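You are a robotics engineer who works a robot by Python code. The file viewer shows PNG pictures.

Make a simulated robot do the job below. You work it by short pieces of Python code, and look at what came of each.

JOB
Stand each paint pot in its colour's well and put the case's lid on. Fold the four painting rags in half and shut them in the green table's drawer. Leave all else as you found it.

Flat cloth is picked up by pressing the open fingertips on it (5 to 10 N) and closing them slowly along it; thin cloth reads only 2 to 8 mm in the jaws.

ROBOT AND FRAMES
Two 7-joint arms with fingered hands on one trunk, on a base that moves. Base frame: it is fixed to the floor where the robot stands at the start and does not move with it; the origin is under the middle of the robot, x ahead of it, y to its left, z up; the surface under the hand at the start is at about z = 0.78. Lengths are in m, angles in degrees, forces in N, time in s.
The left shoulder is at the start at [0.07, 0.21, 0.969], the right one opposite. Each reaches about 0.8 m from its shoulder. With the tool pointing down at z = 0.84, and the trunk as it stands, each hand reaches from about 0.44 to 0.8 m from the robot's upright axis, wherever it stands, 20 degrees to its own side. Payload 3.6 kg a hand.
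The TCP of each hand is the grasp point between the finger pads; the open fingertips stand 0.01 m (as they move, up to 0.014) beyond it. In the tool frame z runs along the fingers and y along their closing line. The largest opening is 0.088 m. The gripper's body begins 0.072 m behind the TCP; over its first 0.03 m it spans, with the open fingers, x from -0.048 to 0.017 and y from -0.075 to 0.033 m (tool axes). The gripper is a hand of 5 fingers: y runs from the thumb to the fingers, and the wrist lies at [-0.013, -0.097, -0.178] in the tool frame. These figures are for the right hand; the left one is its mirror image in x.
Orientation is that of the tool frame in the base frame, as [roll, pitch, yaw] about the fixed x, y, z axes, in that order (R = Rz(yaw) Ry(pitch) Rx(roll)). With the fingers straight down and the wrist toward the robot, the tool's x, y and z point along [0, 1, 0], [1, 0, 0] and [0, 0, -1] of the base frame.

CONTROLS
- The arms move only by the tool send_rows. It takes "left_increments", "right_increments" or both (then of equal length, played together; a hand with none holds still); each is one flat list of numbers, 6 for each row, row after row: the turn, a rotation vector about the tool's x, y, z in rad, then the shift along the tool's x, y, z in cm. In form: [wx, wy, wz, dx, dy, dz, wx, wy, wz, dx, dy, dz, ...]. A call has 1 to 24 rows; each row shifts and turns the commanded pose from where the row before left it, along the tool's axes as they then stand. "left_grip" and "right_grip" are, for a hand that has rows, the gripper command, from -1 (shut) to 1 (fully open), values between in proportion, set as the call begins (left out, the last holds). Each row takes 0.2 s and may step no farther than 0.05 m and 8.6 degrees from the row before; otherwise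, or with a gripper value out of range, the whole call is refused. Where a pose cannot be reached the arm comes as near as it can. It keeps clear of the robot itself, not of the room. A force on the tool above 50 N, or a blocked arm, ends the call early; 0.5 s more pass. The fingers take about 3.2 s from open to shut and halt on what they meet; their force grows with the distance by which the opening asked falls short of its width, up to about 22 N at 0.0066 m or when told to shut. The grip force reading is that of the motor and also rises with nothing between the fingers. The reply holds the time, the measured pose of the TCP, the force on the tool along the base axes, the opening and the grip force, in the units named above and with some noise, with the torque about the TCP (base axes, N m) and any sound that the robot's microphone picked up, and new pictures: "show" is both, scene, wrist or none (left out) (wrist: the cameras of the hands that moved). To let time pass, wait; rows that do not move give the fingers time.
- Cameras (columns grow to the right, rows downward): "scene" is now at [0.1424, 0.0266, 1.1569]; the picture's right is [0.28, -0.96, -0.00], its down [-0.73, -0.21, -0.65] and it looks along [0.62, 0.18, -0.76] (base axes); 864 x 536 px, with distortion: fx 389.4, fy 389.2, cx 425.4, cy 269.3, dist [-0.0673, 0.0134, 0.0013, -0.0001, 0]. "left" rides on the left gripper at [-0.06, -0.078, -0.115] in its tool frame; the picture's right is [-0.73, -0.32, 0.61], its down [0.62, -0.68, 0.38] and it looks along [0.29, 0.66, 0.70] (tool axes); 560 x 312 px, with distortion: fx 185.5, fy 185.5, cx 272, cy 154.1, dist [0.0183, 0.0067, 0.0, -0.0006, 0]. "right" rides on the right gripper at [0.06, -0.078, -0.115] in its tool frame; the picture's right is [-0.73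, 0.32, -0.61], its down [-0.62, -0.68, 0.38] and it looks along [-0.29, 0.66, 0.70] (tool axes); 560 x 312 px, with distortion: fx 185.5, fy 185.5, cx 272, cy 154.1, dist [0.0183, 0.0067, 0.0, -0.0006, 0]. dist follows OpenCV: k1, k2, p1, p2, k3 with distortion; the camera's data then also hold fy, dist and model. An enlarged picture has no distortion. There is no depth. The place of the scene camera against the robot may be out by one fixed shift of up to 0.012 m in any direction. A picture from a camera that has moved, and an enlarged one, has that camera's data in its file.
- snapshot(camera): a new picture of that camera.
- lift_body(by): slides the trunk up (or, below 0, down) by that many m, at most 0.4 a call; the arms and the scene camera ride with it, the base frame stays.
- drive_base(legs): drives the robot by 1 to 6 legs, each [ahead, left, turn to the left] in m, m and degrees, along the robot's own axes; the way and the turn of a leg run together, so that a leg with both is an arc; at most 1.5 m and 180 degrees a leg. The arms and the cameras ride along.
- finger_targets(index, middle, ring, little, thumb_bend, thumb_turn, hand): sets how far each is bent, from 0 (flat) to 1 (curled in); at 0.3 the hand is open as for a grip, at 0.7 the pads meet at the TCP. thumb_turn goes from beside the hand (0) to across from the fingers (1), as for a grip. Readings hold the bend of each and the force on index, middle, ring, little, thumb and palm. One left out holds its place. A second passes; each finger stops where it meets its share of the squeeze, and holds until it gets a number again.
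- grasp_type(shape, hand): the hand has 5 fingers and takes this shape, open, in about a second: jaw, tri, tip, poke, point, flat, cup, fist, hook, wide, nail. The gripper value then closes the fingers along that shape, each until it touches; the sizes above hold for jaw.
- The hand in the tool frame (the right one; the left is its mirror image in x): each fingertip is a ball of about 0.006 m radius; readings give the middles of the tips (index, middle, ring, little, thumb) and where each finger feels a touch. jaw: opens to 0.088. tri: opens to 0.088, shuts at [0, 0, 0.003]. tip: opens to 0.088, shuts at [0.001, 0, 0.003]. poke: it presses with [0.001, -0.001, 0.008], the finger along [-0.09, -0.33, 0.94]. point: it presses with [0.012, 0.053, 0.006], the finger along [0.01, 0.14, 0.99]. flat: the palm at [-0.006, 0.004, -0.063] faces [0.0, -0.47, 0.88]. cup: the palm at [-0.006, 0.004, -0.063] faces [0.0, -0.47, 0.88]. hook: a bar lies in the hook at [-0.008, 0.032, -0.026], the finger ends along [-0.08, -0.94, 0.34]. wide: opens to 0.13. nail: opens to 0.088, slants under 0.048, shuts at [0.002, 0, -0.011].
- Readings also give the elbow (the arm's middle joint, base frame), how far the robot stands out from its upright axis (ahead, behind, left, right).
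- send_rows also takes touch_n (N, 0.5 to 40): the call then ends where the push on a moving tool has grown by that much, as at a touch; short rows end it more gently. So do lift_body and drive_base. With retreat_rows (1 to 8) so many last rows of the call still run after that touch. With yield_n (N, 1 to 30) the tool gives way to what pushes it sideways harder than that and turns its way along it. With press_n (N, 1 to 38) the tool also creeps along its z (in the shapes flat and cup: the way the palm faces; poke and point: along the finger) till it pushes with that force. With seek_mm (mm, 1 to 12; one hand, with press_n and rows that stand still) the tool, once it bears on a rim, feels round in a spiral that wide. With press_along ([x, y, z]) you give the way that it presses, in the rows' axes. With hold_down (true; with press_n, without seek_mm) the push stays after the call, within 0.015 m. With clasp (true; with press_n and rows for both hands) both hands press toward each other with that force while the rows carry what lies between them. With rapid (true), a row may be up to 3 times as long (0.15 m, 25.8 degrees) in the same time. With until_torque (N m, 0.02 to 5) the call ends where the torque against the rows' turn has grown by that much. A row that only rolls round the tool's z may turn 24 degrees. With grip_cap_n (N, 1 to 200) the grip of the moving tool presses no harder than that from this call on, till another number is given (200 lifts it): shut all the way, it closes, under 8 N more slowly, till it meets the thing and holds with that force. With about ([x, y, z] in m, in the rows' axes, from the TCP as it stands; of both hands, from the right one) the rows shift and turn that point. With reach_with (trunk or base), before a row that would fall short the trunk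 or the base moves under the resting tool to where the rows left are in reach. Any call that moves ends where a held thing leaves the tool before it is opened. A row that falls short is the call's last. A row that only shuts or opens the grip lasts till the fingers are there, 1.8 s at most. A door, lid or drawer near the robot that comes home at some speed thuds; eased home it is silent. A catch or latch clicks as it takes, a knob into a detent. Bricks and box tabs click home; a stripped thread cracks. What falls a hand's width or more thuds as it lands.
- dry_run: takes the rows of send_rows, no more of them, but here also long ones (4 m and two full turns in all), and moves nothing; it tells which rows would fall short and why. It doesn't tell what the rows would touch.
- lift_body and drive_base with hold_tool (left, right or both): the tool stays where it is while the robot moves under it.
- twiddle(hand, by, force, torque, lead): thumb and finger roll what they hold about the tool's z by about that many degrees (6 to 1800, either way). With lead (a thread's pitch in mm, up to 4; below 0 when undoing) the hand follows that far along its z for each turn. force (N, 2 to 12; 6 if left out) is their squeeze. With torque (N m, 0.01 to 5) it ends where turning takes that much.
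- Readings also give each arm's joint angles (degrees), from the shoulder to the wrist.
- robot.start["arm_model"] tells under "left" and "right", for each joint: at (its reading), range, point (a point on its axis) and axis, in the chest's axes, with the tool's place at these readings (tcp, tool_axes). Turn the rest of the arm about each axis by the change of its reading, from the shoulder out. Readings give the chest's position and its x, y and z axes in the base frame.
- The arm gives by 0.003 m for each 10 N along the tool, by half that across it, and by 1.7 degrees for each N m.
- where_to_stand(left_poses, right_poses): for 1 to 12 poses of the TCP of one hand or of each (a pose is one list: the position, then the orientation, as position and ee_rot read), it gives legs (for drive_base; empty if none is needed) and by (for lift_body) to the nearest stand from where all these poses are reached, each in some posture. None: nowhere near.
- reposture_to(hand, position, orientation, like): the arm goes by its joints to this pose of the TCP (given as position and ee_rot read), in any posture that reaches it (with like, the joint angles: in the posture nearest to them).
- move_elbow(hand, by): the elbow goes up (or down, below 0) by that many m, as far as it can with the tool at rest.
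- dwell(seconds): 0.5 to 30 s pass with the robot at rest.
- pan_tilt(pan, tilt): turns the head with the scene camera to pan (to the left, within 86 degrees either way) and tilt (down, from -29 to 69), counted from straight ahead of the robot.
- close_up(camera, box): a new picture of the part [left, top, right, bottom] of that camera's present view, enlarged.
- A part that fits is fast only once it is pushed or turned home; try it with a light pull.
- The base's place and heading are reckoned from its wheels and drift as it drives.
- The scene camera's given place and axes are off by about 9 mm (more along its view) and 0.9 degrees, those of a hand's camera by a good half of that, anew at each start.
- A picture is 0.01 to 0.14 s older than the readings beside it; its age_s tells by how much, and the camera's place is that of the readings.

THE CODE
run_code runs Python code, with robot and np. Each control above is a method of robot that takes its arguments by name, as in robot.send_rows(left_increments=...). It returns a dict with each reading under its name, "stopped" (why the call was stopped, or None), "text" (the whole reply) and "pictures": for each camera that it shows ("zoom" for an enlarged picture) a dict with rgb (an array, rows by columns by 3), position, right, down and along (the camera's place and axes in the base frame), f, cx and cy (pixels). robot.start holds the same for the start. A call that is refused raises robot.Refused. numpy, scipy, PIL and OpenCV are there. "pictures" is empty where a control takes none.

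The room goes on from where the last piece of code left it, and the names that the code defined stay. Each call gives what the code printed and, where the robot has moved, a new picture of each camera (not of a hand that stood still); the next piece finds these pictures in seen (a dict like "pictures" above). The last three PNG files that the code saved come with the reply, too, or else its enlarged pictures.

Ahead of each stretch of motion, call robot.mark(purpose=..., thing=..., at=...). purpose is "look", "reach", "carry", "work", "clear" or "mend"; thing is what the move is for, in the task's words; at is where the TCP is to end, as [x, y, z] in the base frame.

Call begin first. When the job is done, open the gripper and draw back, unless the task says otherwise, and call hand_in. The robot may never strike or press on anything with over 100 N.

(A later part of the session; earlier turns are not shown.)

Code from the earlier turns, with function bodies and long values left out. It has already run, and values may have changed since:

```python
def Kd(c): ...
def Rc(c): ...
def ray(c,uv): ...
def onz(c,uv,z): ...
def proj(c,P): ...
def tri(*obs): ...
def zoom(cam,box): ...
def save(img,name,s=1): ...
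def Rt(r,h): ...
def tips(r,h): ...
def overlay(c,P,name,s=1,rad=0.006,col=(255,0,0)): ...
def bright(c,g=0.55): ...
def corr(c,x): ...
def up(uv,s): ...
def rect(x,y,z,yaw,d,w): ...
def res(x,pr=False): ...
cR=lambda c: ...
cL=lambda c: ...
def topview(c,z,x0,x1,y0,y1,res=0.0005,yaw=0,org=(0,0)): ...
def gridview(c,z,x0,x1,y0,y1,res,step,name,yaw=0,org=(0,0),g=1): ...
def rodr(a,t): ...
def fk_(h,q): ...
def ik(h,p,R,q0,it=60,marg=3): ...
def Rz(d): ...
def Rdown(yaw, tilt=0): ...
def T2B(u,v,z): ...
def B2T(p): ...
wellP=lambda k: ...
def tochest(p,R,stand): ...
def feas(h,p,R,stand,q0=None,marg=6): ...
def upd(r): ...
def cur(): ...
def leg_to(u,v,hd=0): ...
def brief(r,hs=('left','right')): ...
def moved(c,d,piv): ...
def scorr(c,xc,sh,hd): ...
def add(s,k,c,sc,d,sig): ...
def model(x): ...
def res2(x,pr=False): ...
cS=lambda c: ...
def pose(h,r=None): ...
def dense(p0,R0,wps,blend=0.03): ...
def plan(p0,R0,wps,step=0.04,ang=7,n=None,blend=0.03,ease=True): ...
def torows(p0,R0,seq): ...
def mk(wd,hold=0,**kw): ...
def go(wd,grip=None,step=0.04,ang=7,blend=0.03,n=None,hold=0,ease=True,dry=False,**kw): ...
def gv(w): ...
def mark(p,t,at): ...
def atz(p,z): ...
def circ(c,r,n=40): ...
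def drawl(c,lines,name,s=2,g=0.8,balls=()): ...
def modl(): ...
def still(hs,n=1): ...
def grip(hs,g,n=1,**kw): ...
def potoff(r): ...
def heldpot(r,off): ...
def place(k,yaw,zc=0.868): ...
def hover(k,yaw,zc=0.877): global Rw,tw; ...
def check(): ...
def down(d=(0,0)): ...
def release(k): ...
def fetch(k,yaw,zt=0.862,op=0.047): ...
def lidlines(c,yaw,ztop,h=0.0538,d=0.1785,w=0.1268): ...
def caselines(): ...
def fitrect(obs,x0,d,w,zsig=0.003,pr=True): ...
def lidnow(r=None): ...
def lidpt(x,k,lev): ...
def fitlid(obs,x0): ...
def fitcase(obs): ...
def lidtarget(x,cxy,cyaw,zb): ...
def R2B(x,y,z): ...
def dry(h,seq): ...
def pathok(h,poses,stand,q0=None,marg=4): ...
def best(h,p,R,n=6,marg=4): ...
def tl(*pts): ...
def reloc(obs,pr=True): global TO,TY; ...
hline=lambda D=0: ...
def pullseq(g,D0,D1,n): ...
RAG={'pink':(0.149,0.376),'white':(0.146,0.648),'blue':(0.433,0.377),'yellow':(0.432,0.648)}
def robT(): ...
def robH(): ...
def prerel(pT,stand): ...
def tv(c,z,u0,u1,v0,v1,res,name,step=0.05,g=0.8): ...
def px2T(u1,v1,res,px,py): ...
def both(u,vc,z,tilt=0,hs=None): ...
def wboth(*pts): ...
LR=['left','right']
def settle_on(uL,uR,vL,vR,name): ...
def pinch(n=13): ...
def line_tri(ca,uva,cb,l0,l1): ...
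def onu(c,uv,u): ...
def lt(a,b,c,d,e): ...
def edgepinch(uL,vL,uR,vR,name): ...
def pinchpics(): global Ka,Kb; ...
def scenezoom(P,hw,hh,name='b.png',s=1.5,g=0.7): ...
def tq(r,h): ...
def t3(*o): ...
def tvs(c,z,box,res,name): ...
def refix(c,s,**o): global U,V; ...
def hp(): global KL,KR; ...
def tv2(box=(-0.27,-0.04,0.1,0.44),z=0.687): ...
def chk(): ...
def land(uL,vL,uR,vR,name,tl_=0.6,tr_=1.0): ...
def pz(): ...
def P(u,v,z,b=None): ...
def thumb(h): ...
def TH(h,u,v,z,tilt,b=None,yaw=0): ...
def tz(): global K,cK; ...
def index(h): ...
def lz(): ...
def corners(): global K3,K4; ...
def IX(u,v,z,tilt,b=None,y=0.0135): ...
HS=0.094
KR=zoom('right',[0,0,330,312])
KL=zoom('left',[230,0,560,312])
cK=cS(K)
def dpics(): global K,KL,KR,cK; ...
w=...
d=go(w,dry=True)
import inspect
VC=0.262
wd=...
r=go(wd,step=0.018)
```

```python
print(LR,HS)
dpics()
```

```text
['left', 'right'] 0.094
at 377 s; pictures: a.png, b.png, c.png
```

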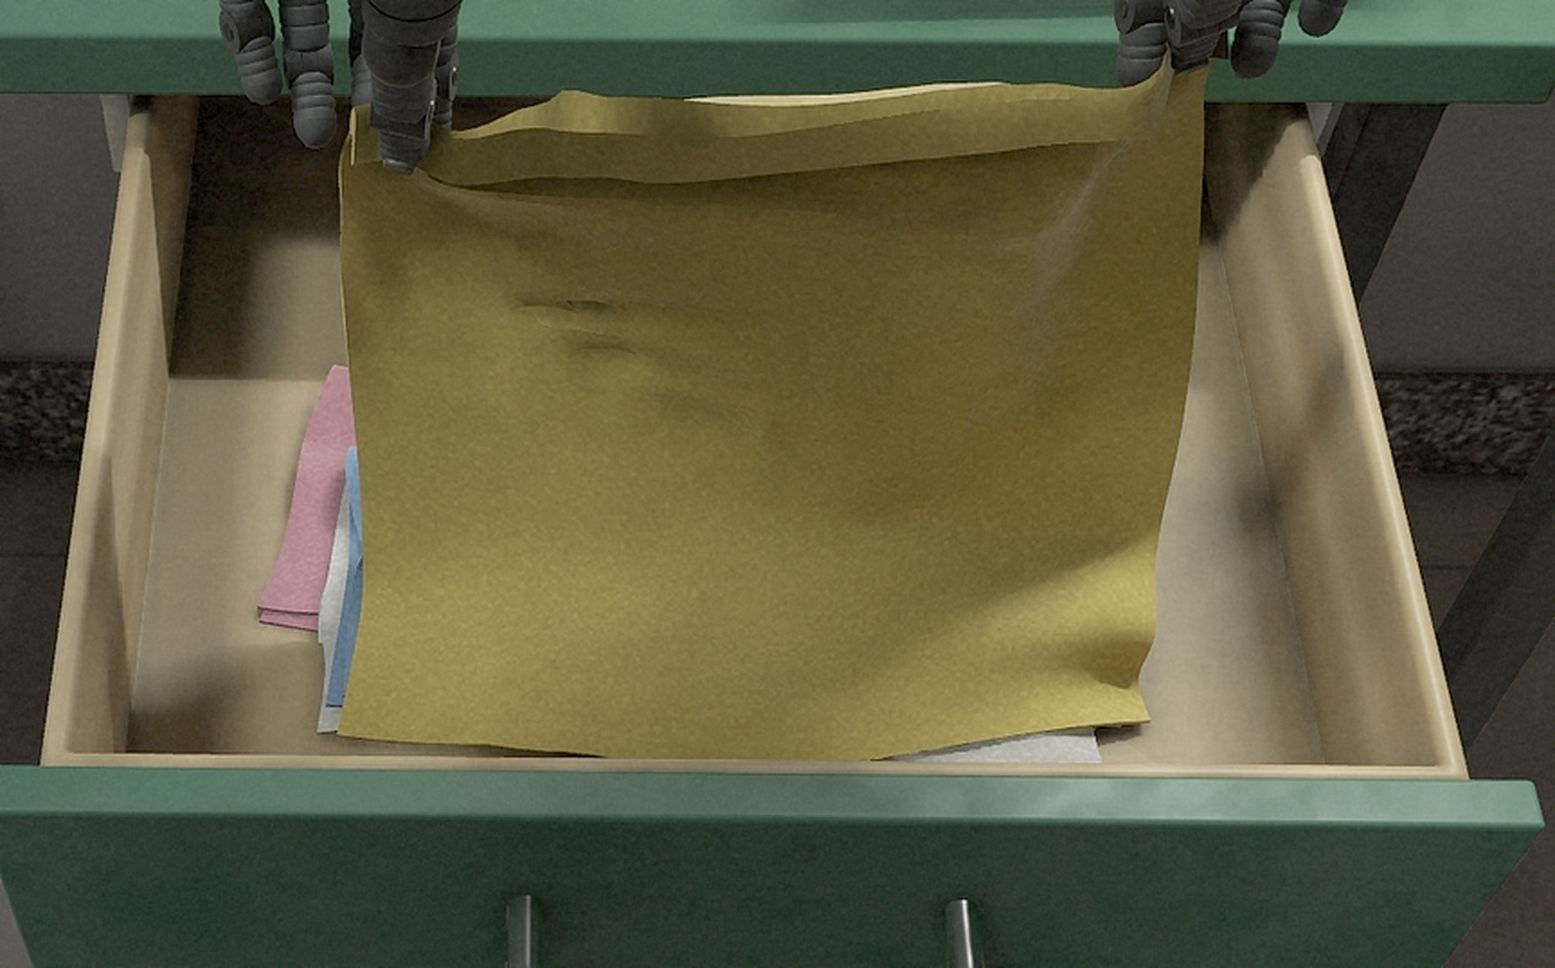

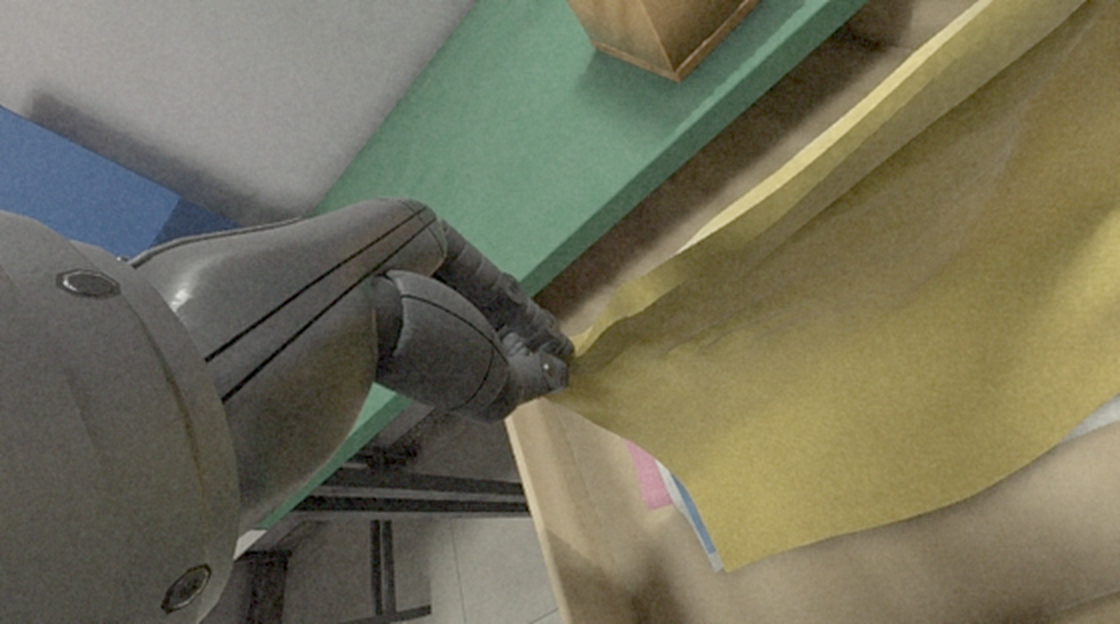

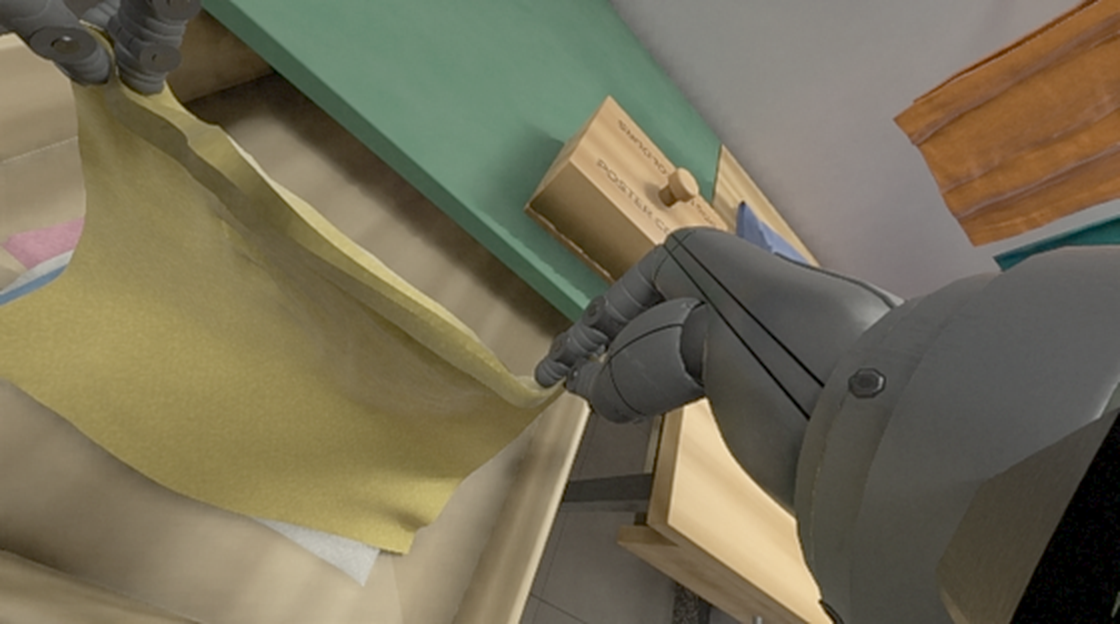

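```python
a=cL(KL);b=cR(KR)
try:
    print('L',t3((cK,(339,735)),(a,(722,571))))
    print('R',t3((cK,(1150,720)),(b,(408,553))))
except Exception as e: print(e)
for z in (0.69,0.70,0.71):
    print(z,[np.round(onz(cK,up(uv,1.8),z),3) for uv in [(339,735),(1150,720),(740,762)]])
```

```text
[-0.1906  0.3788  0.6822] [0.002, 0.002]
L None
[-0.1825  0.1281  0.6828] [0.0003, 0.0003]
R None
0.69 [array([0.434, 0.3  , 0.69 ]), array([0.348, 0.07 , 0.69 ]), array([0.38 , 0.192, 0.69 ])]
0.7 [array([0.427, 0.302, 0.7  ]), array([0.342, 0.077, 0.7  ]), array([0.373, 0.196, 0.7  ])]
0.71 [array([0.419, 0.304, 0.71 ]), array([0.336, 0.083, 0.71 ]), array([0.367, 0.2  , 0.71 ])]
at 377 s; pictures: none, as the robot has not moved
```

```python
print(B2T(onz(cK,up((740,762),1.8),0.69)))
Z1=zoom('scene',[375,55,455,125]);save(bright(Z1,0.6)['rgb'],'a.png',1.5)
Z2=zoom('scene',[510,50,590,120]);save(bright(Z2,0.6)['rgb'],'b.png',1.5)
Z3=zoom('right',[0,0,140,90]);save(bright(Z3,0.6)['rgb'],'c.png',1.5)
```

```text
[-0.2057  0.2555  0.69  ]
at 377 s; pictures: a.png, b.png, c.png
```

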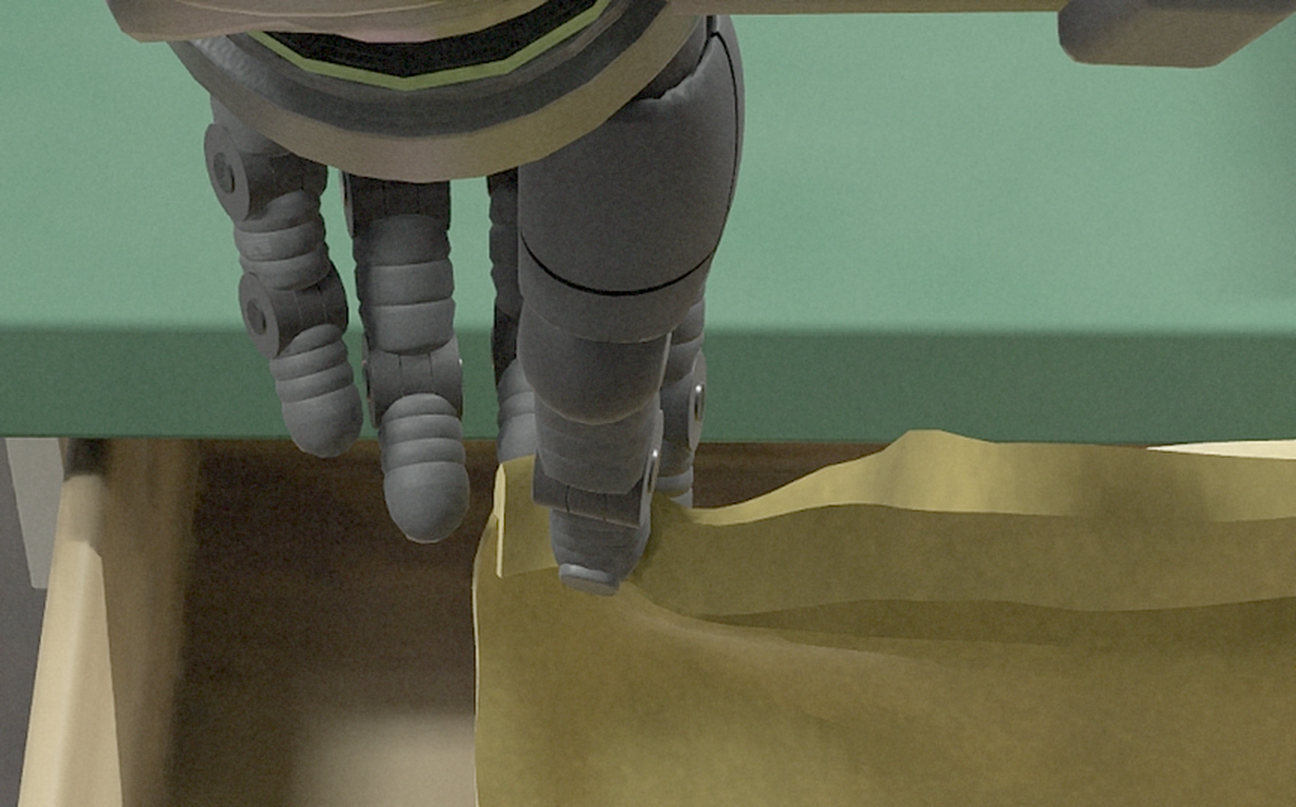

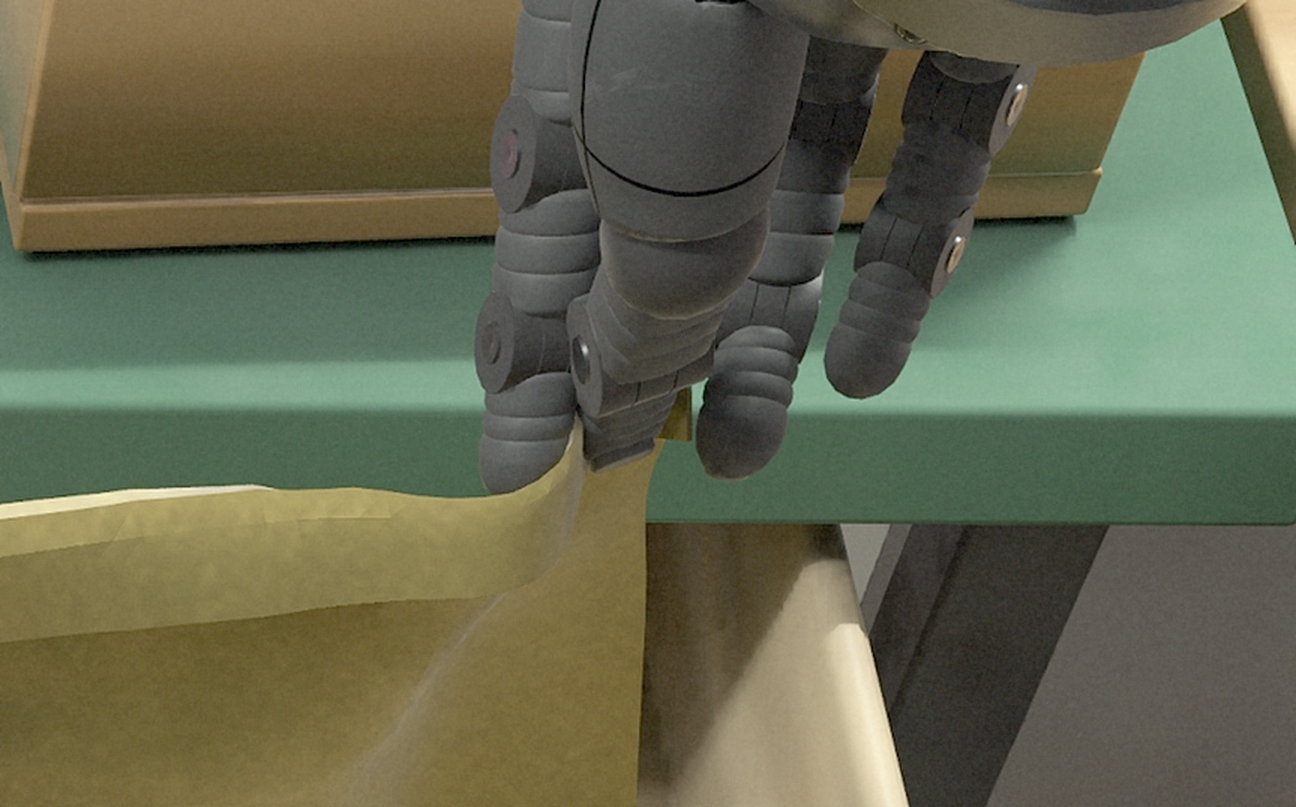

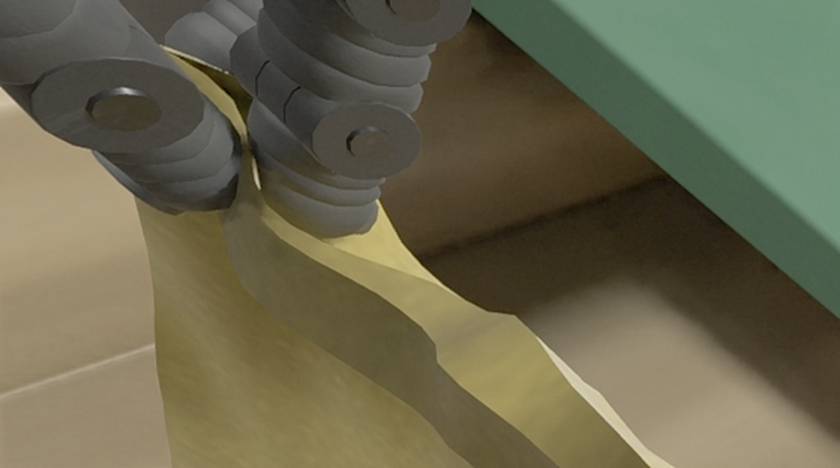

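```python
def poly(pts,n=200):
    pts=np.array(pts,float);d=np.r_[0,np.cumsum(np.linalg.norm(np.diff(pts,axis=0),axis=1))];t=np.linspace(0,d[-1],n)
    return np.c_[np.interp(t,d,pts[:,0]),np.interp(t,d,pts[:,1])]
def edge3(c1,p1,s1,c2,p2,s2):
    out=[];Q=poly(p2)
    for uv in p1:
        best=min(((tri((c1,up(uv,s1)),(c2,up(q,s2)))) for q in Q),key=lambda x:max(x[1]))
        out.append(B2T(best[0]));print(uv,np.round(out[-1],3),best[1])
    return np.array(out)
LK=[(356,108),(340,175),(345,300),(358,450),(363,570),(355,660),(339,735)]
e=edge3(b,[(75,85),(80,140),(87,190),(85,225),(65,270),(0,305)],2,cK,LK,1.8)
e2=edge3(a,[(560,398),(620,432),(660,462),(690,492),(710,535),(722,571)],2,cK,LK,1.8)
RK=[(1205,60),(1200,200),(1190,380),(1170,480),(1157,550),(1153,630),(1138,680),(1150,720)]
e3=edge3(b,[(560,395),(520,432),(490,457),(460,482),(440,512),(418,532),(408,553)],2,cK,RK,1.8)
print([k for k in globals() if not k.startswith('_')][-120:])
```

```text
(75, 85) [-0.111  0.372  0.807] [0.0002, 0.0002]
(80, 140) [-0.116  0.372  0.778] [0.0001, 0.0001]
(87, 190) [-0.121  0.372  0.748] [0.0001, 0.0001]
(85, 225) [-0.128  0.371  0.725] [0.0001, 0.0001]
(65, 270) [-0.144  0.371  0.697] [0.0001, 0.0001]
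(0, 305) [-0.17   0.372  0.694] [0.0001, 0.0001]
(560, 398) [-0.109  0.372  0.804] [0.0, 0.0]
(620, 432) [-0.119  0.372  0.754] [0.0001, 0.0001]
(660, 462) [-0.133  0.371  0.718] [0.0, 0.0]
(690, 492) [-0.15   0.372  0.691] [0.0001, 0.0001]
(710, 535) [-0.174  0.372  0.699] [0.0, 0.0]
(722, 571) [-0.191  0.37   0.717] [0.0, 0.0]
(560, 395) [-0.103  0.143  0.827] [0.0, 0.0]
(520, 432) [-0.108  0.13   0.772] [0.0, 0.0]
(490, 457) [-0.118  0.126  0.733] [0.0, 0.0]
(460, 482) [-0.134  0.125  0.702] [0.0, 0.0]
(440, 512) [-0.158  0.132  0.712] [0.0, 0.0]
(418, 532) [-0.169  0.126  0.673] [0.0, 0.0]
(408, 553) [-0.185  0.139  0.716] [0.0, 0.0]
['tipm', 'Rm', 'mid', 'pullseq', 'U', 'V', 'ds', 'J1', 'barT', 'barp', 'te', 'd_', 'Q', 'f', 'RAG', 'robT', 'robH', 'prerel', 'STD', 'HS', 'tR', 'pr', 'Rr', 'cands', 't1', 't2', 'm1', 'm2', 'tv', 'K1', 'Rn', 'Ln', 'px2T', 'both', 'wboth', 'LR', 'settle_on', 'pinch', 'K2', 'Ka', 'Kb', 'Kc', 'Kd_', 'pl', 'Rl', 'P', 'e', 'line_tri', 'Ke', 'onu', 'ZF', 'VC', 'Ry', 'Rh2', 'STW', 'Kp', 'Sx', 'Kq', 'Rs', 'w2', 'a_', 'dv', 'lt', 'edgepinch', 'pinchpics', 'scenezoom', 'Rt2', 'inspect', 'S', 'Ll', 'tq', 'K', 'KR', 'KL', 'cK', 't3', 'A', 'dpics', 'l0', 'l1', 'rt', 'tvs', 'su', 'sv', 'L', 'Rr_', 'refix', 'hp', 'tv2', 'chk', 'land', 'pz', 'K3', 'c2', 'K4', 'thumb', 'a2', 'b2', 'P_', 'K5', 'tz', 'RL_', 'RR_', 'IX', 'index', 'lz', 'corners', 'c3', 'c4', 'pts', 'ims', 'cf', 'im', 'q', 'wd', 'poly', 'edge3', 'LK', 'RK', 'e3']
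at 377 s; pictures: none, as the robot has not moved
```

```python
print(RAG)
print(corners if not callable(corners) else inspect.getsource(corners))
import os,glob
print(sorted(glob.glob('*.png'),key=os.path.getmtime)[-20:])
Z1=zoom('left',[380,130,500,230]);save(bright(Z1,0.6)['rgb'],'a.png',1.5)
Z2=zoom('right',[230,140,350,240]);save(bright(Z2,0.6)['rgb'],'b.png',1.5)
Z3=zoom('right',[0,0,300,230]);save(bright(Z3,0.6)['rgb'],'c.png',2.5)
```

```text
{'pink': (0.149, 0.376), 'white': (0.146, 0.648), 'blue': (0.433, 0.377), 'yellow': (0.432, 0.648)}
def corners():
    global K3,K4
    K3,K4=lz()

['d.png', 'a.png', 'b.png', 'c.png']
at 377 s; pictures: a.png, b.png, c.png
```

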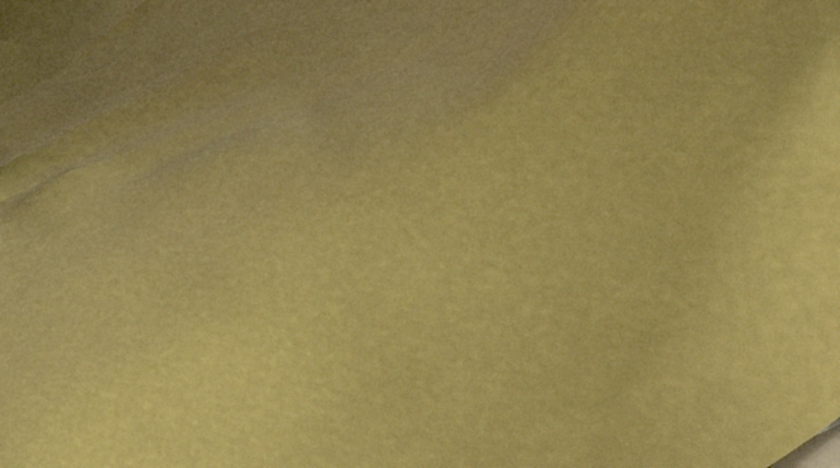

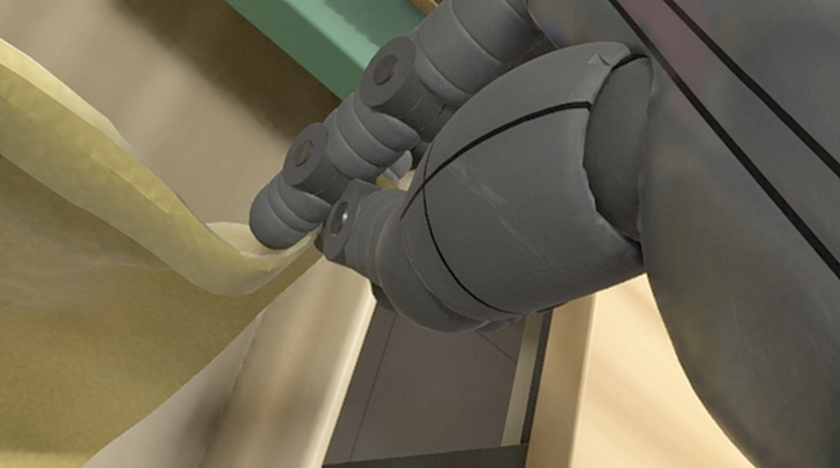

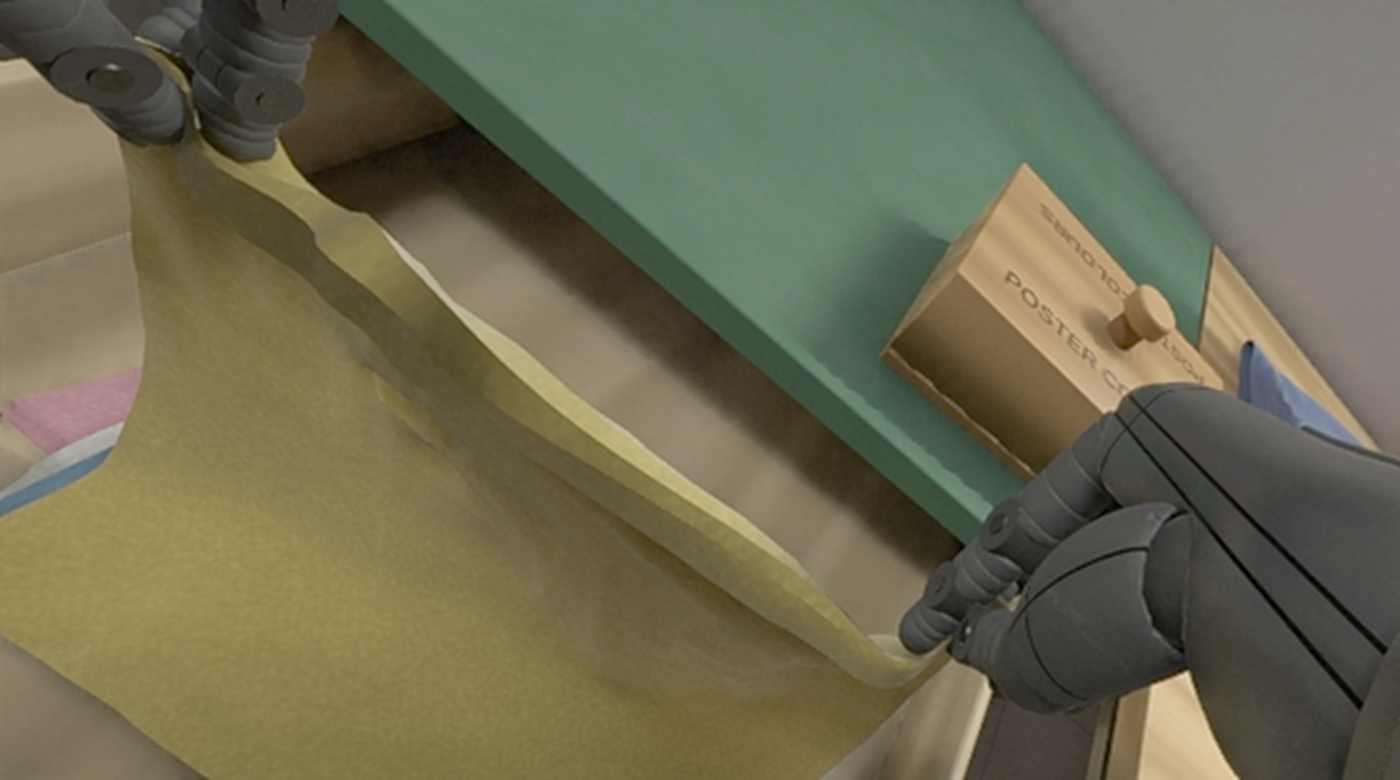

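```python
vL,vR=0.358,0.165
wd={'left':[P(-0.054,vL,0.768)],'right':[P(-0.054,vR,0.790)]}
print(go(wd,step=0.018,dry=True)[:40])
mark('work','yellow rag',T2B(-0.054,vL,0.768))
r=go(wd,step=0.018)
brief(r,LR)
dpics()
```

```text
every row is in reach
left fingertips at
t 378.8 stopped None base [-0.0834, 0.4506, -22.5] chest [-0.0773, 0.4481, 1.0506]
  left T [-0.0532  0.3577  0.7686] rot [179.9, -0.1, 67.1] F [-1.1, -2.3, 0.8] w 0.0027 g 20.1 ff [0.0, 0.1, 0.0, 0.0, 0.1, 0.1] q [92.0, 10.9, -115.8, 63.2, 66.4, -48.6, 69.3]
  right T [-0.0537  0.1655  0.7902] rot [179.8, 0.3, 67.1] F [1.1, 2.9, 0.1] w 0.0 g 19.7 ff [0.0, 0.0, 0.0, 0.1, 0.1, 0.0] q [99.0, 25.9, -121.8, 73.7, -110.2, 43.1, -115.5]
at 379 s; pictures: scene, right, left, a.png, b.png, c.png
```

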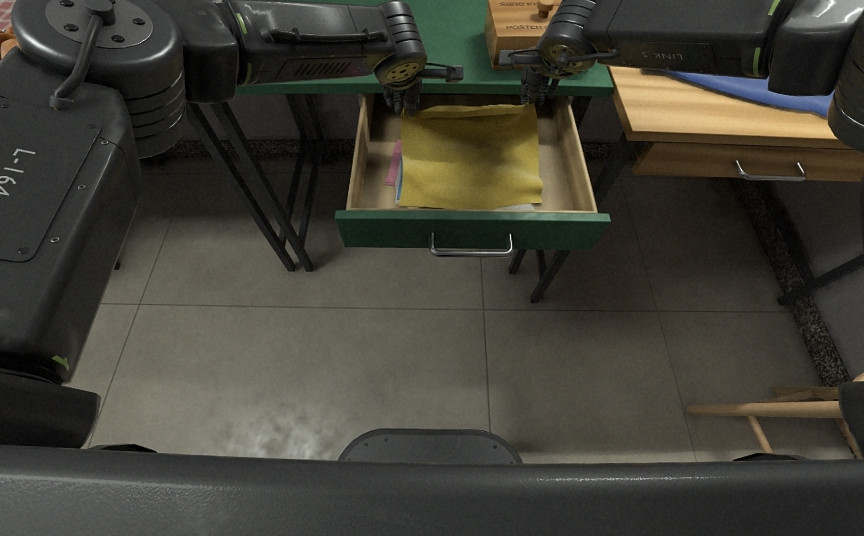

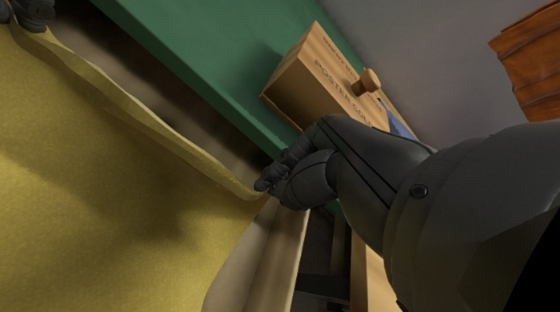

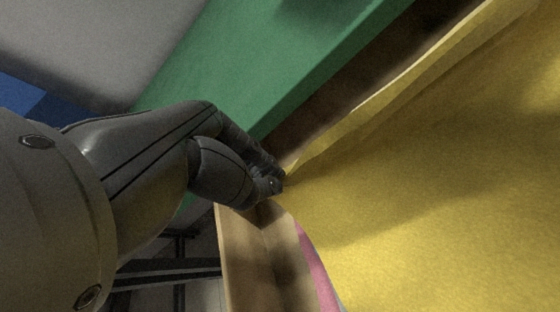

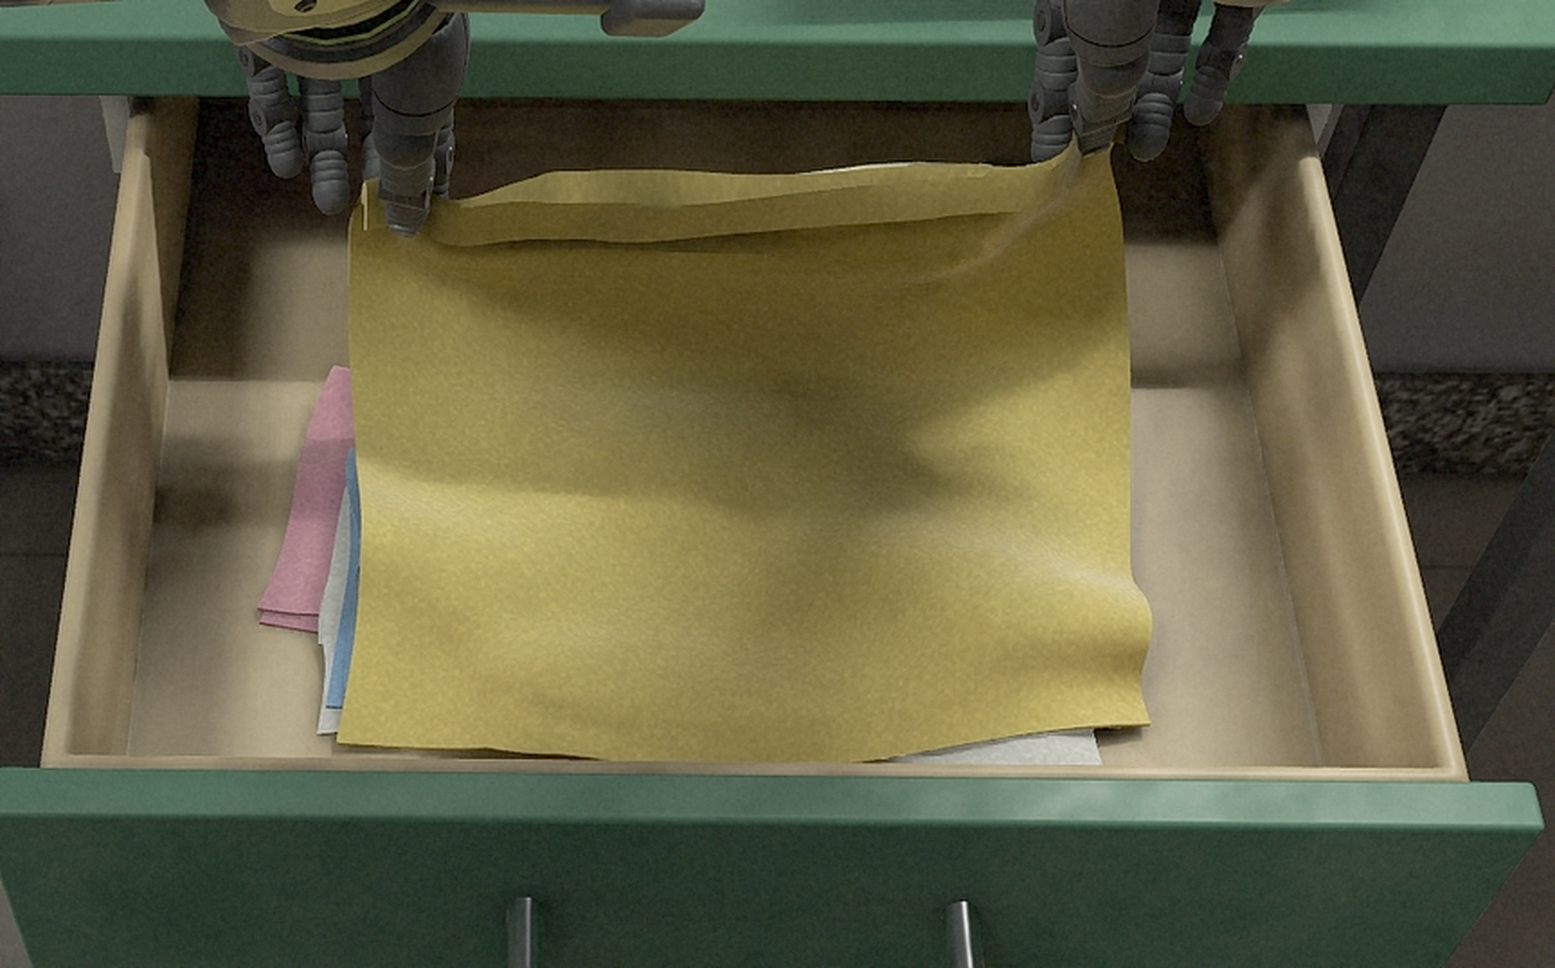

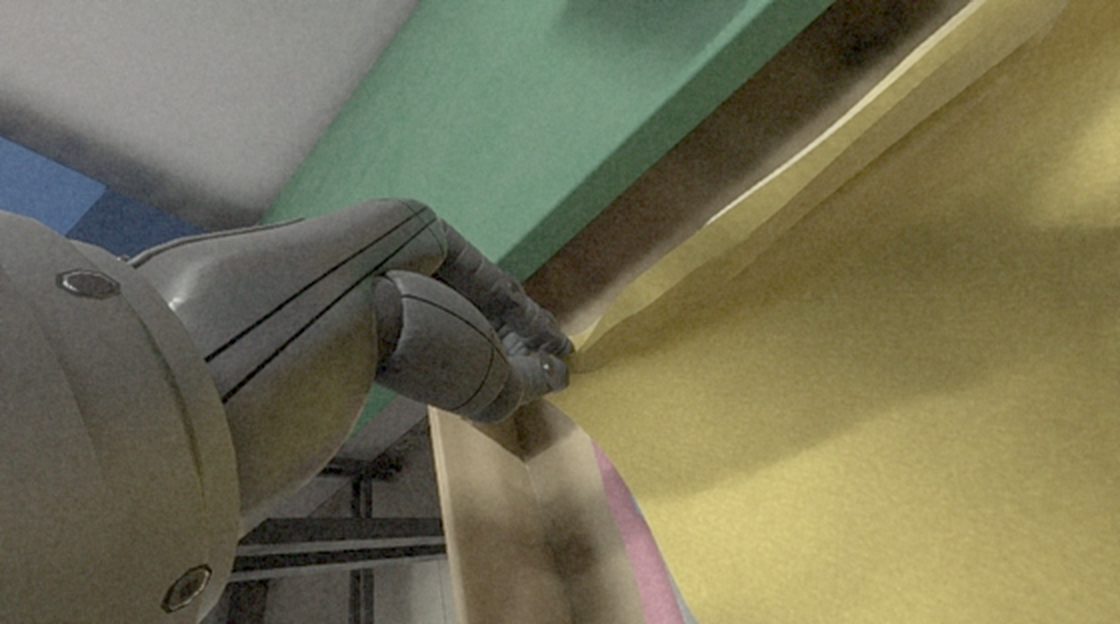

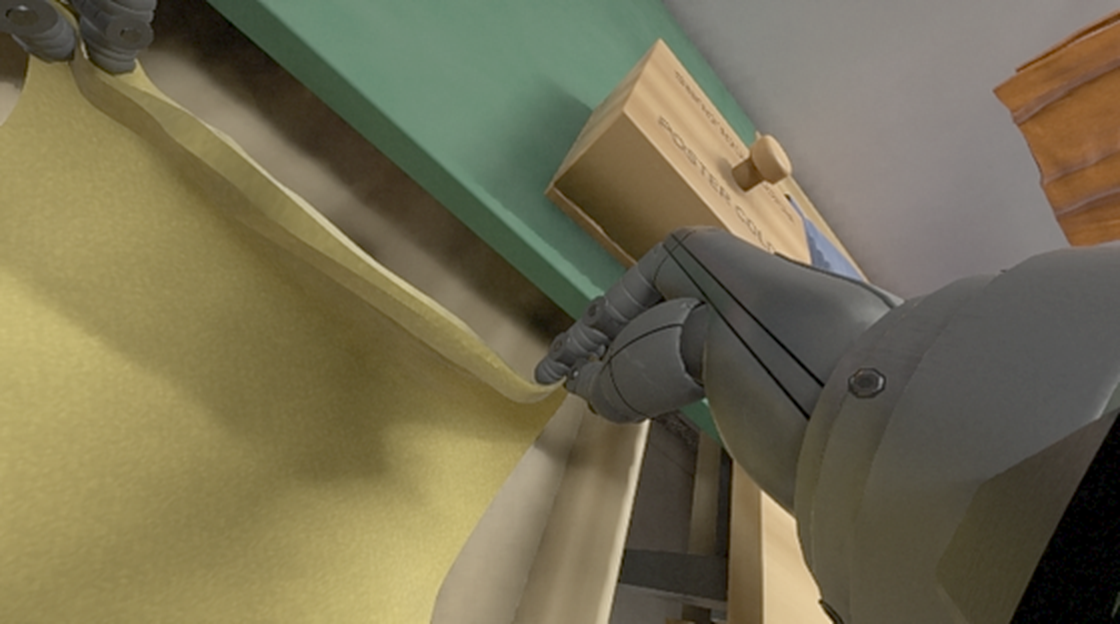

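```python
wd={'left':[P(-0.09,vL,0.762),P(-0.13,vL+0.002,0.755),P(-0.160,vL+0.003,0.746)],
    'right':[P(-0.09,vR,0.778),P(-0.13,vR,0.766),P(-0.160,vR,0.752)]}
print(go(wd,step=0.018,dry=True)[:40])
mark('work','yellow rag',T2B(-0.16,vL,0.746))
r=go(wd,step=0.018)
brief(r,LR)
dpics()
```

```text
every row is in reach
left fingertips at
t 381.0 stopped None base [-0.0834, 0.4506, -22.5] chest [-0.0779, 0.4483, 1.0489]
  left T [-0.16    0.3603  0.7459] rot [179.8, 0.0, 67.1] F [-1.7, -3.4, 0.2] w 0.0027 g 20.2 ff [0.0, 0.1, 0.1, 0.0, 0.1, 0.0] q [96.2, 20.0, -121.1, 95.3, 49.8, -56.7, 96.1]
  right T [-0.1599  0.1653  0.7524] rot [-179.8, -0.3, 67.0] F [1.4, 2.5, 0.2] w 0.0 g 19.9 ff [0.0, 0.0, 0.0, 0.1, 0.1, 0.1] q [100.6, 36.4, -126.1, 102.6, -132.0, 49.8, -90.1]
at 381 s; pictures: scene, right, left, a.png, b.png, c.png
```

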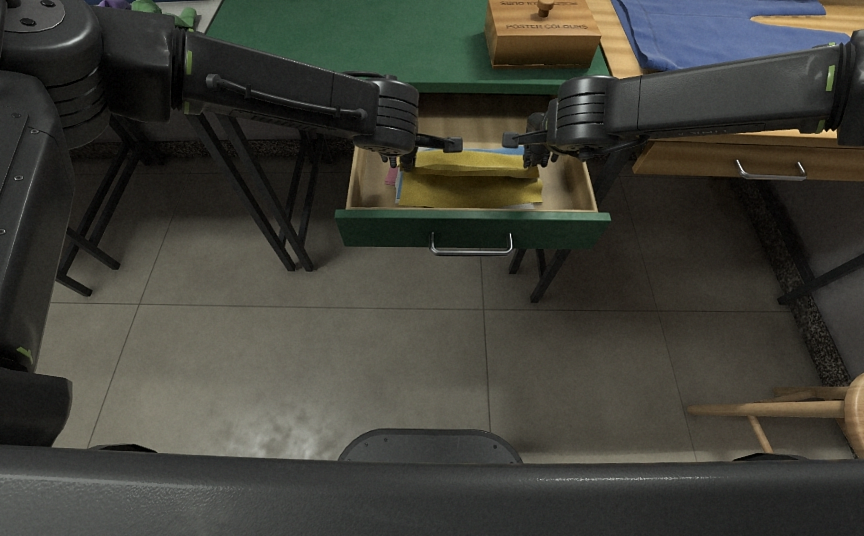

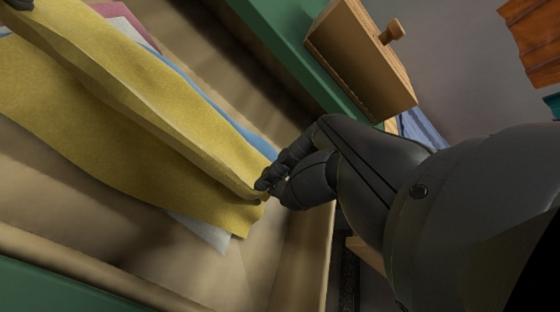

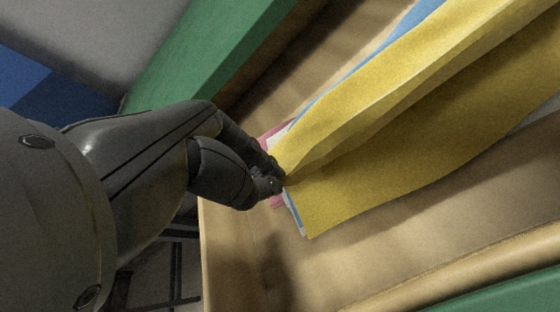

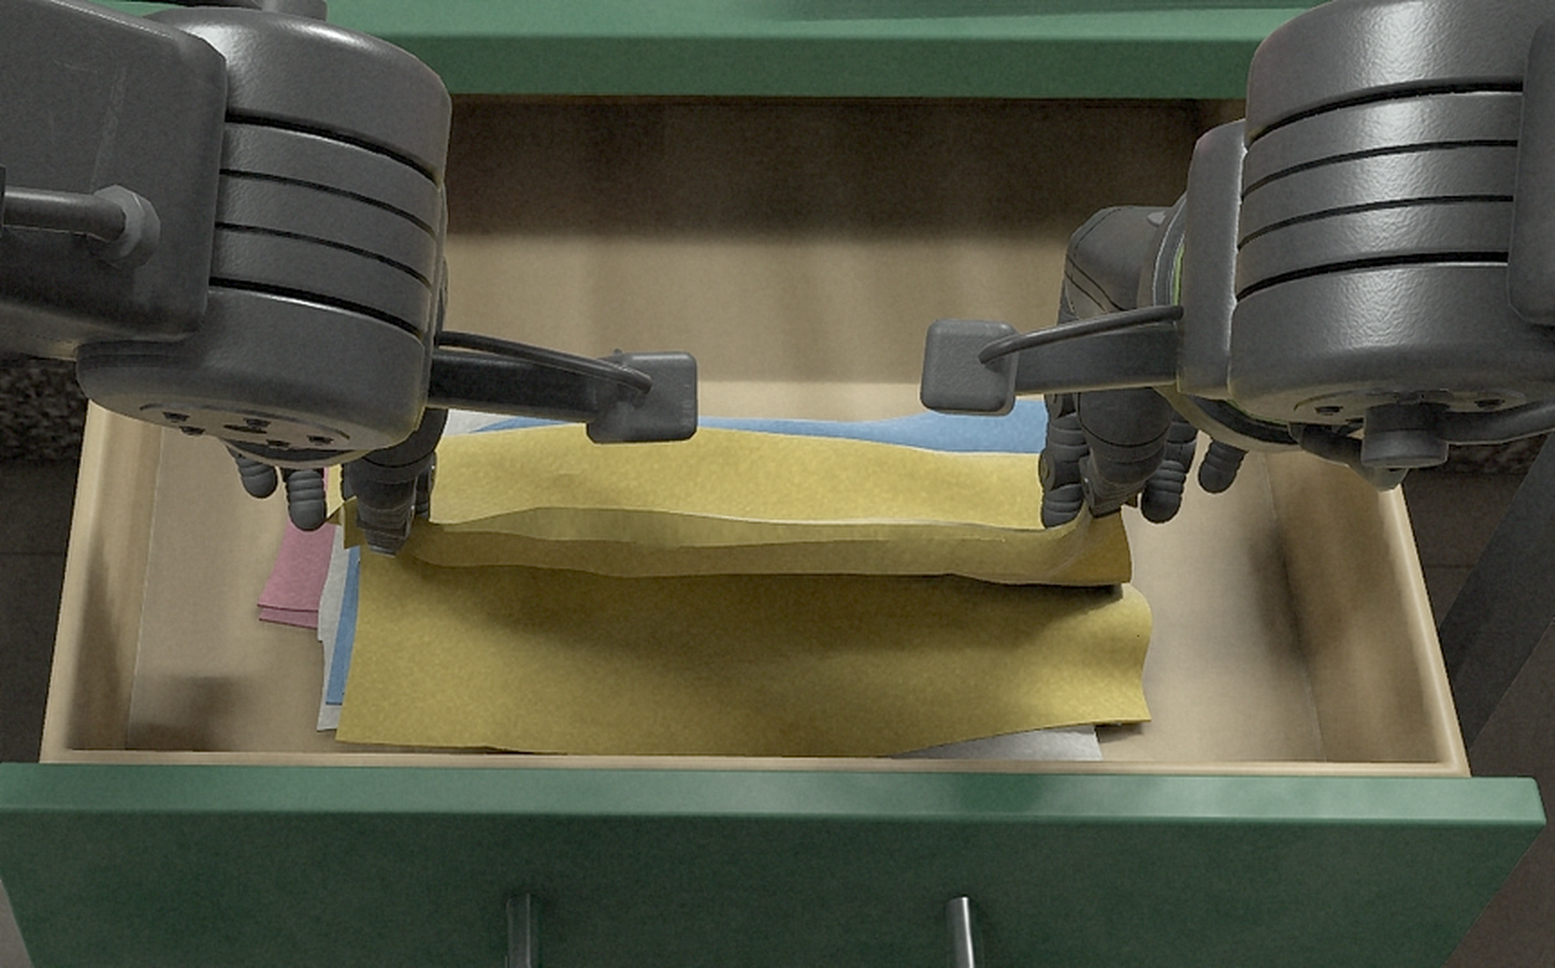

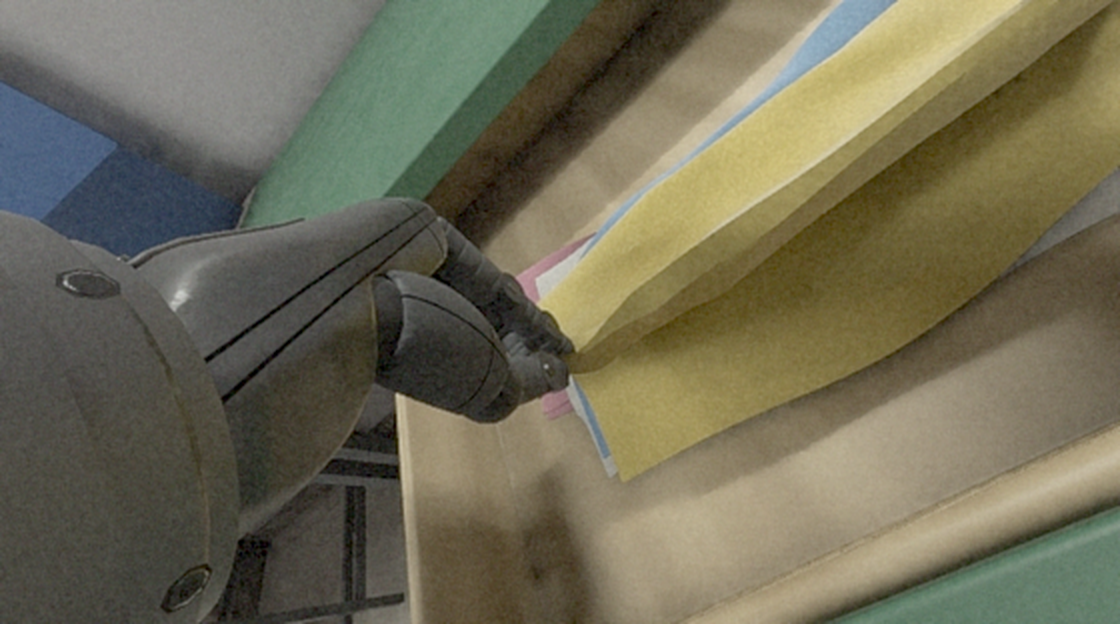

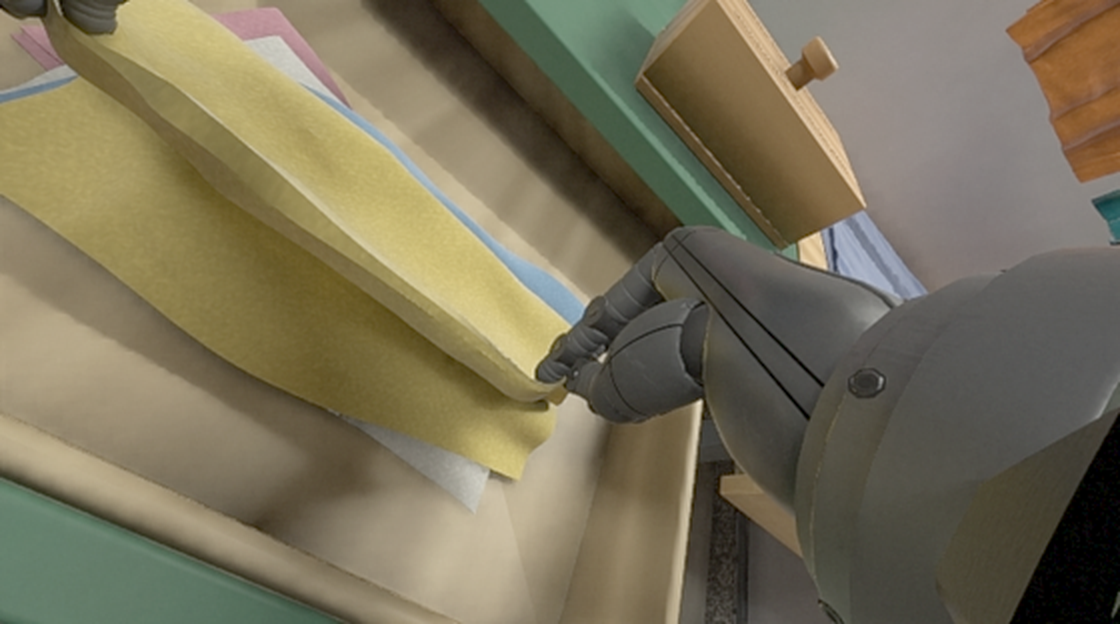

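```python
a=cL(KL);b=cR(KR)
t3((cK,(337,740)),(a,(622,482)))
t3((cK,(1151,720)),(b,(518,480)))
print('fold');edge3(cK,[(500,430),(720,430),(850,440),(950,452),(1030,455)],1.8,b,[(190,0),(300,85),(400,160),(450,205),(500,265),(570,325)],2)
print('flap');edge3(cK,[(450,563),(560,568),(630,577),(750,574),(900,574)],1.8,b,[(50,30),(80,75),(150,125),(220,192),(350,280),(440,355),(520,400)],2)
print('ridge');edge3(cK,[(480,520),(560,507),(680,514),(780,523),(900,521),(1000,525)],1.8,b,[(100,35),(180,90),(260,155),(320,225),(420,298),(520,362)],2)
Z1=zoom('scene',[380,145,450,215]);save(bright(Z1,0.6)['rgb'],'a.png',1.5)
Z2=zoom('scene',[495,145,565,215]);save(bright(Z2,0.6)['rgb'],'b.png',1.5)
Z3=zoom('right',[220,150,330,260]);save(bright(Z3,0.6)['rgb'],'c.png',1.5)
```

```text
[-0.1942  0.378   0.6832] [0.001, 0.001]
[-0.1826  0.1282  0.6818] [0.0, 0.0]
fold
(500, 430) [-0.06   0.33   0.677] [0.0, 0.0]
(720, 430) [-0.035  0.253  0.653] [0.0001, 0.0001]
(850, 440) [-0.089  0.218  0.703] [0.0, 0.0]
(950, 452) [-0.081  0.184  0.691] [0.0004, 0.0004]
(1030, 455) [-0.07   0.153  0.677] [0.0002, 0.0002]
flap
(450, 563) [-0.169  0.343  0.733] [0.0001, 0.0001]
(560, 568) [-0.171  0.311  0.734] [0.0001, 0.0001]
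(630, 577) [-0.172  0.29   0.732] [0.0, 0.0]
(750, 574) [-0.172  0.256  0.733] [0.0, 0.0]
(900, 574) [-0.179  0.215  0.742] [0.0002, 0.0002]
ridge
(480, 520) [-0.151  0.334  0.732] [0.0, 0.0]
(560, 507) [-0.163  0.311  0.75 ] [0.0, 0.0]
(680, 514) [-0.17   0.278  0.756] [0.0001, 0.0001]
(780, 523) [-0.175  0.25   0.758] [0.0001, 0.0001]
(900, 521) [-0.173  0.216  0.756] [0.0001, 0.0001]
(1000, 525) [-0.163  0.185  0.745] [0.0001, 0.0001]
at 381 s; pictures: a.png, b.png, c.png
```

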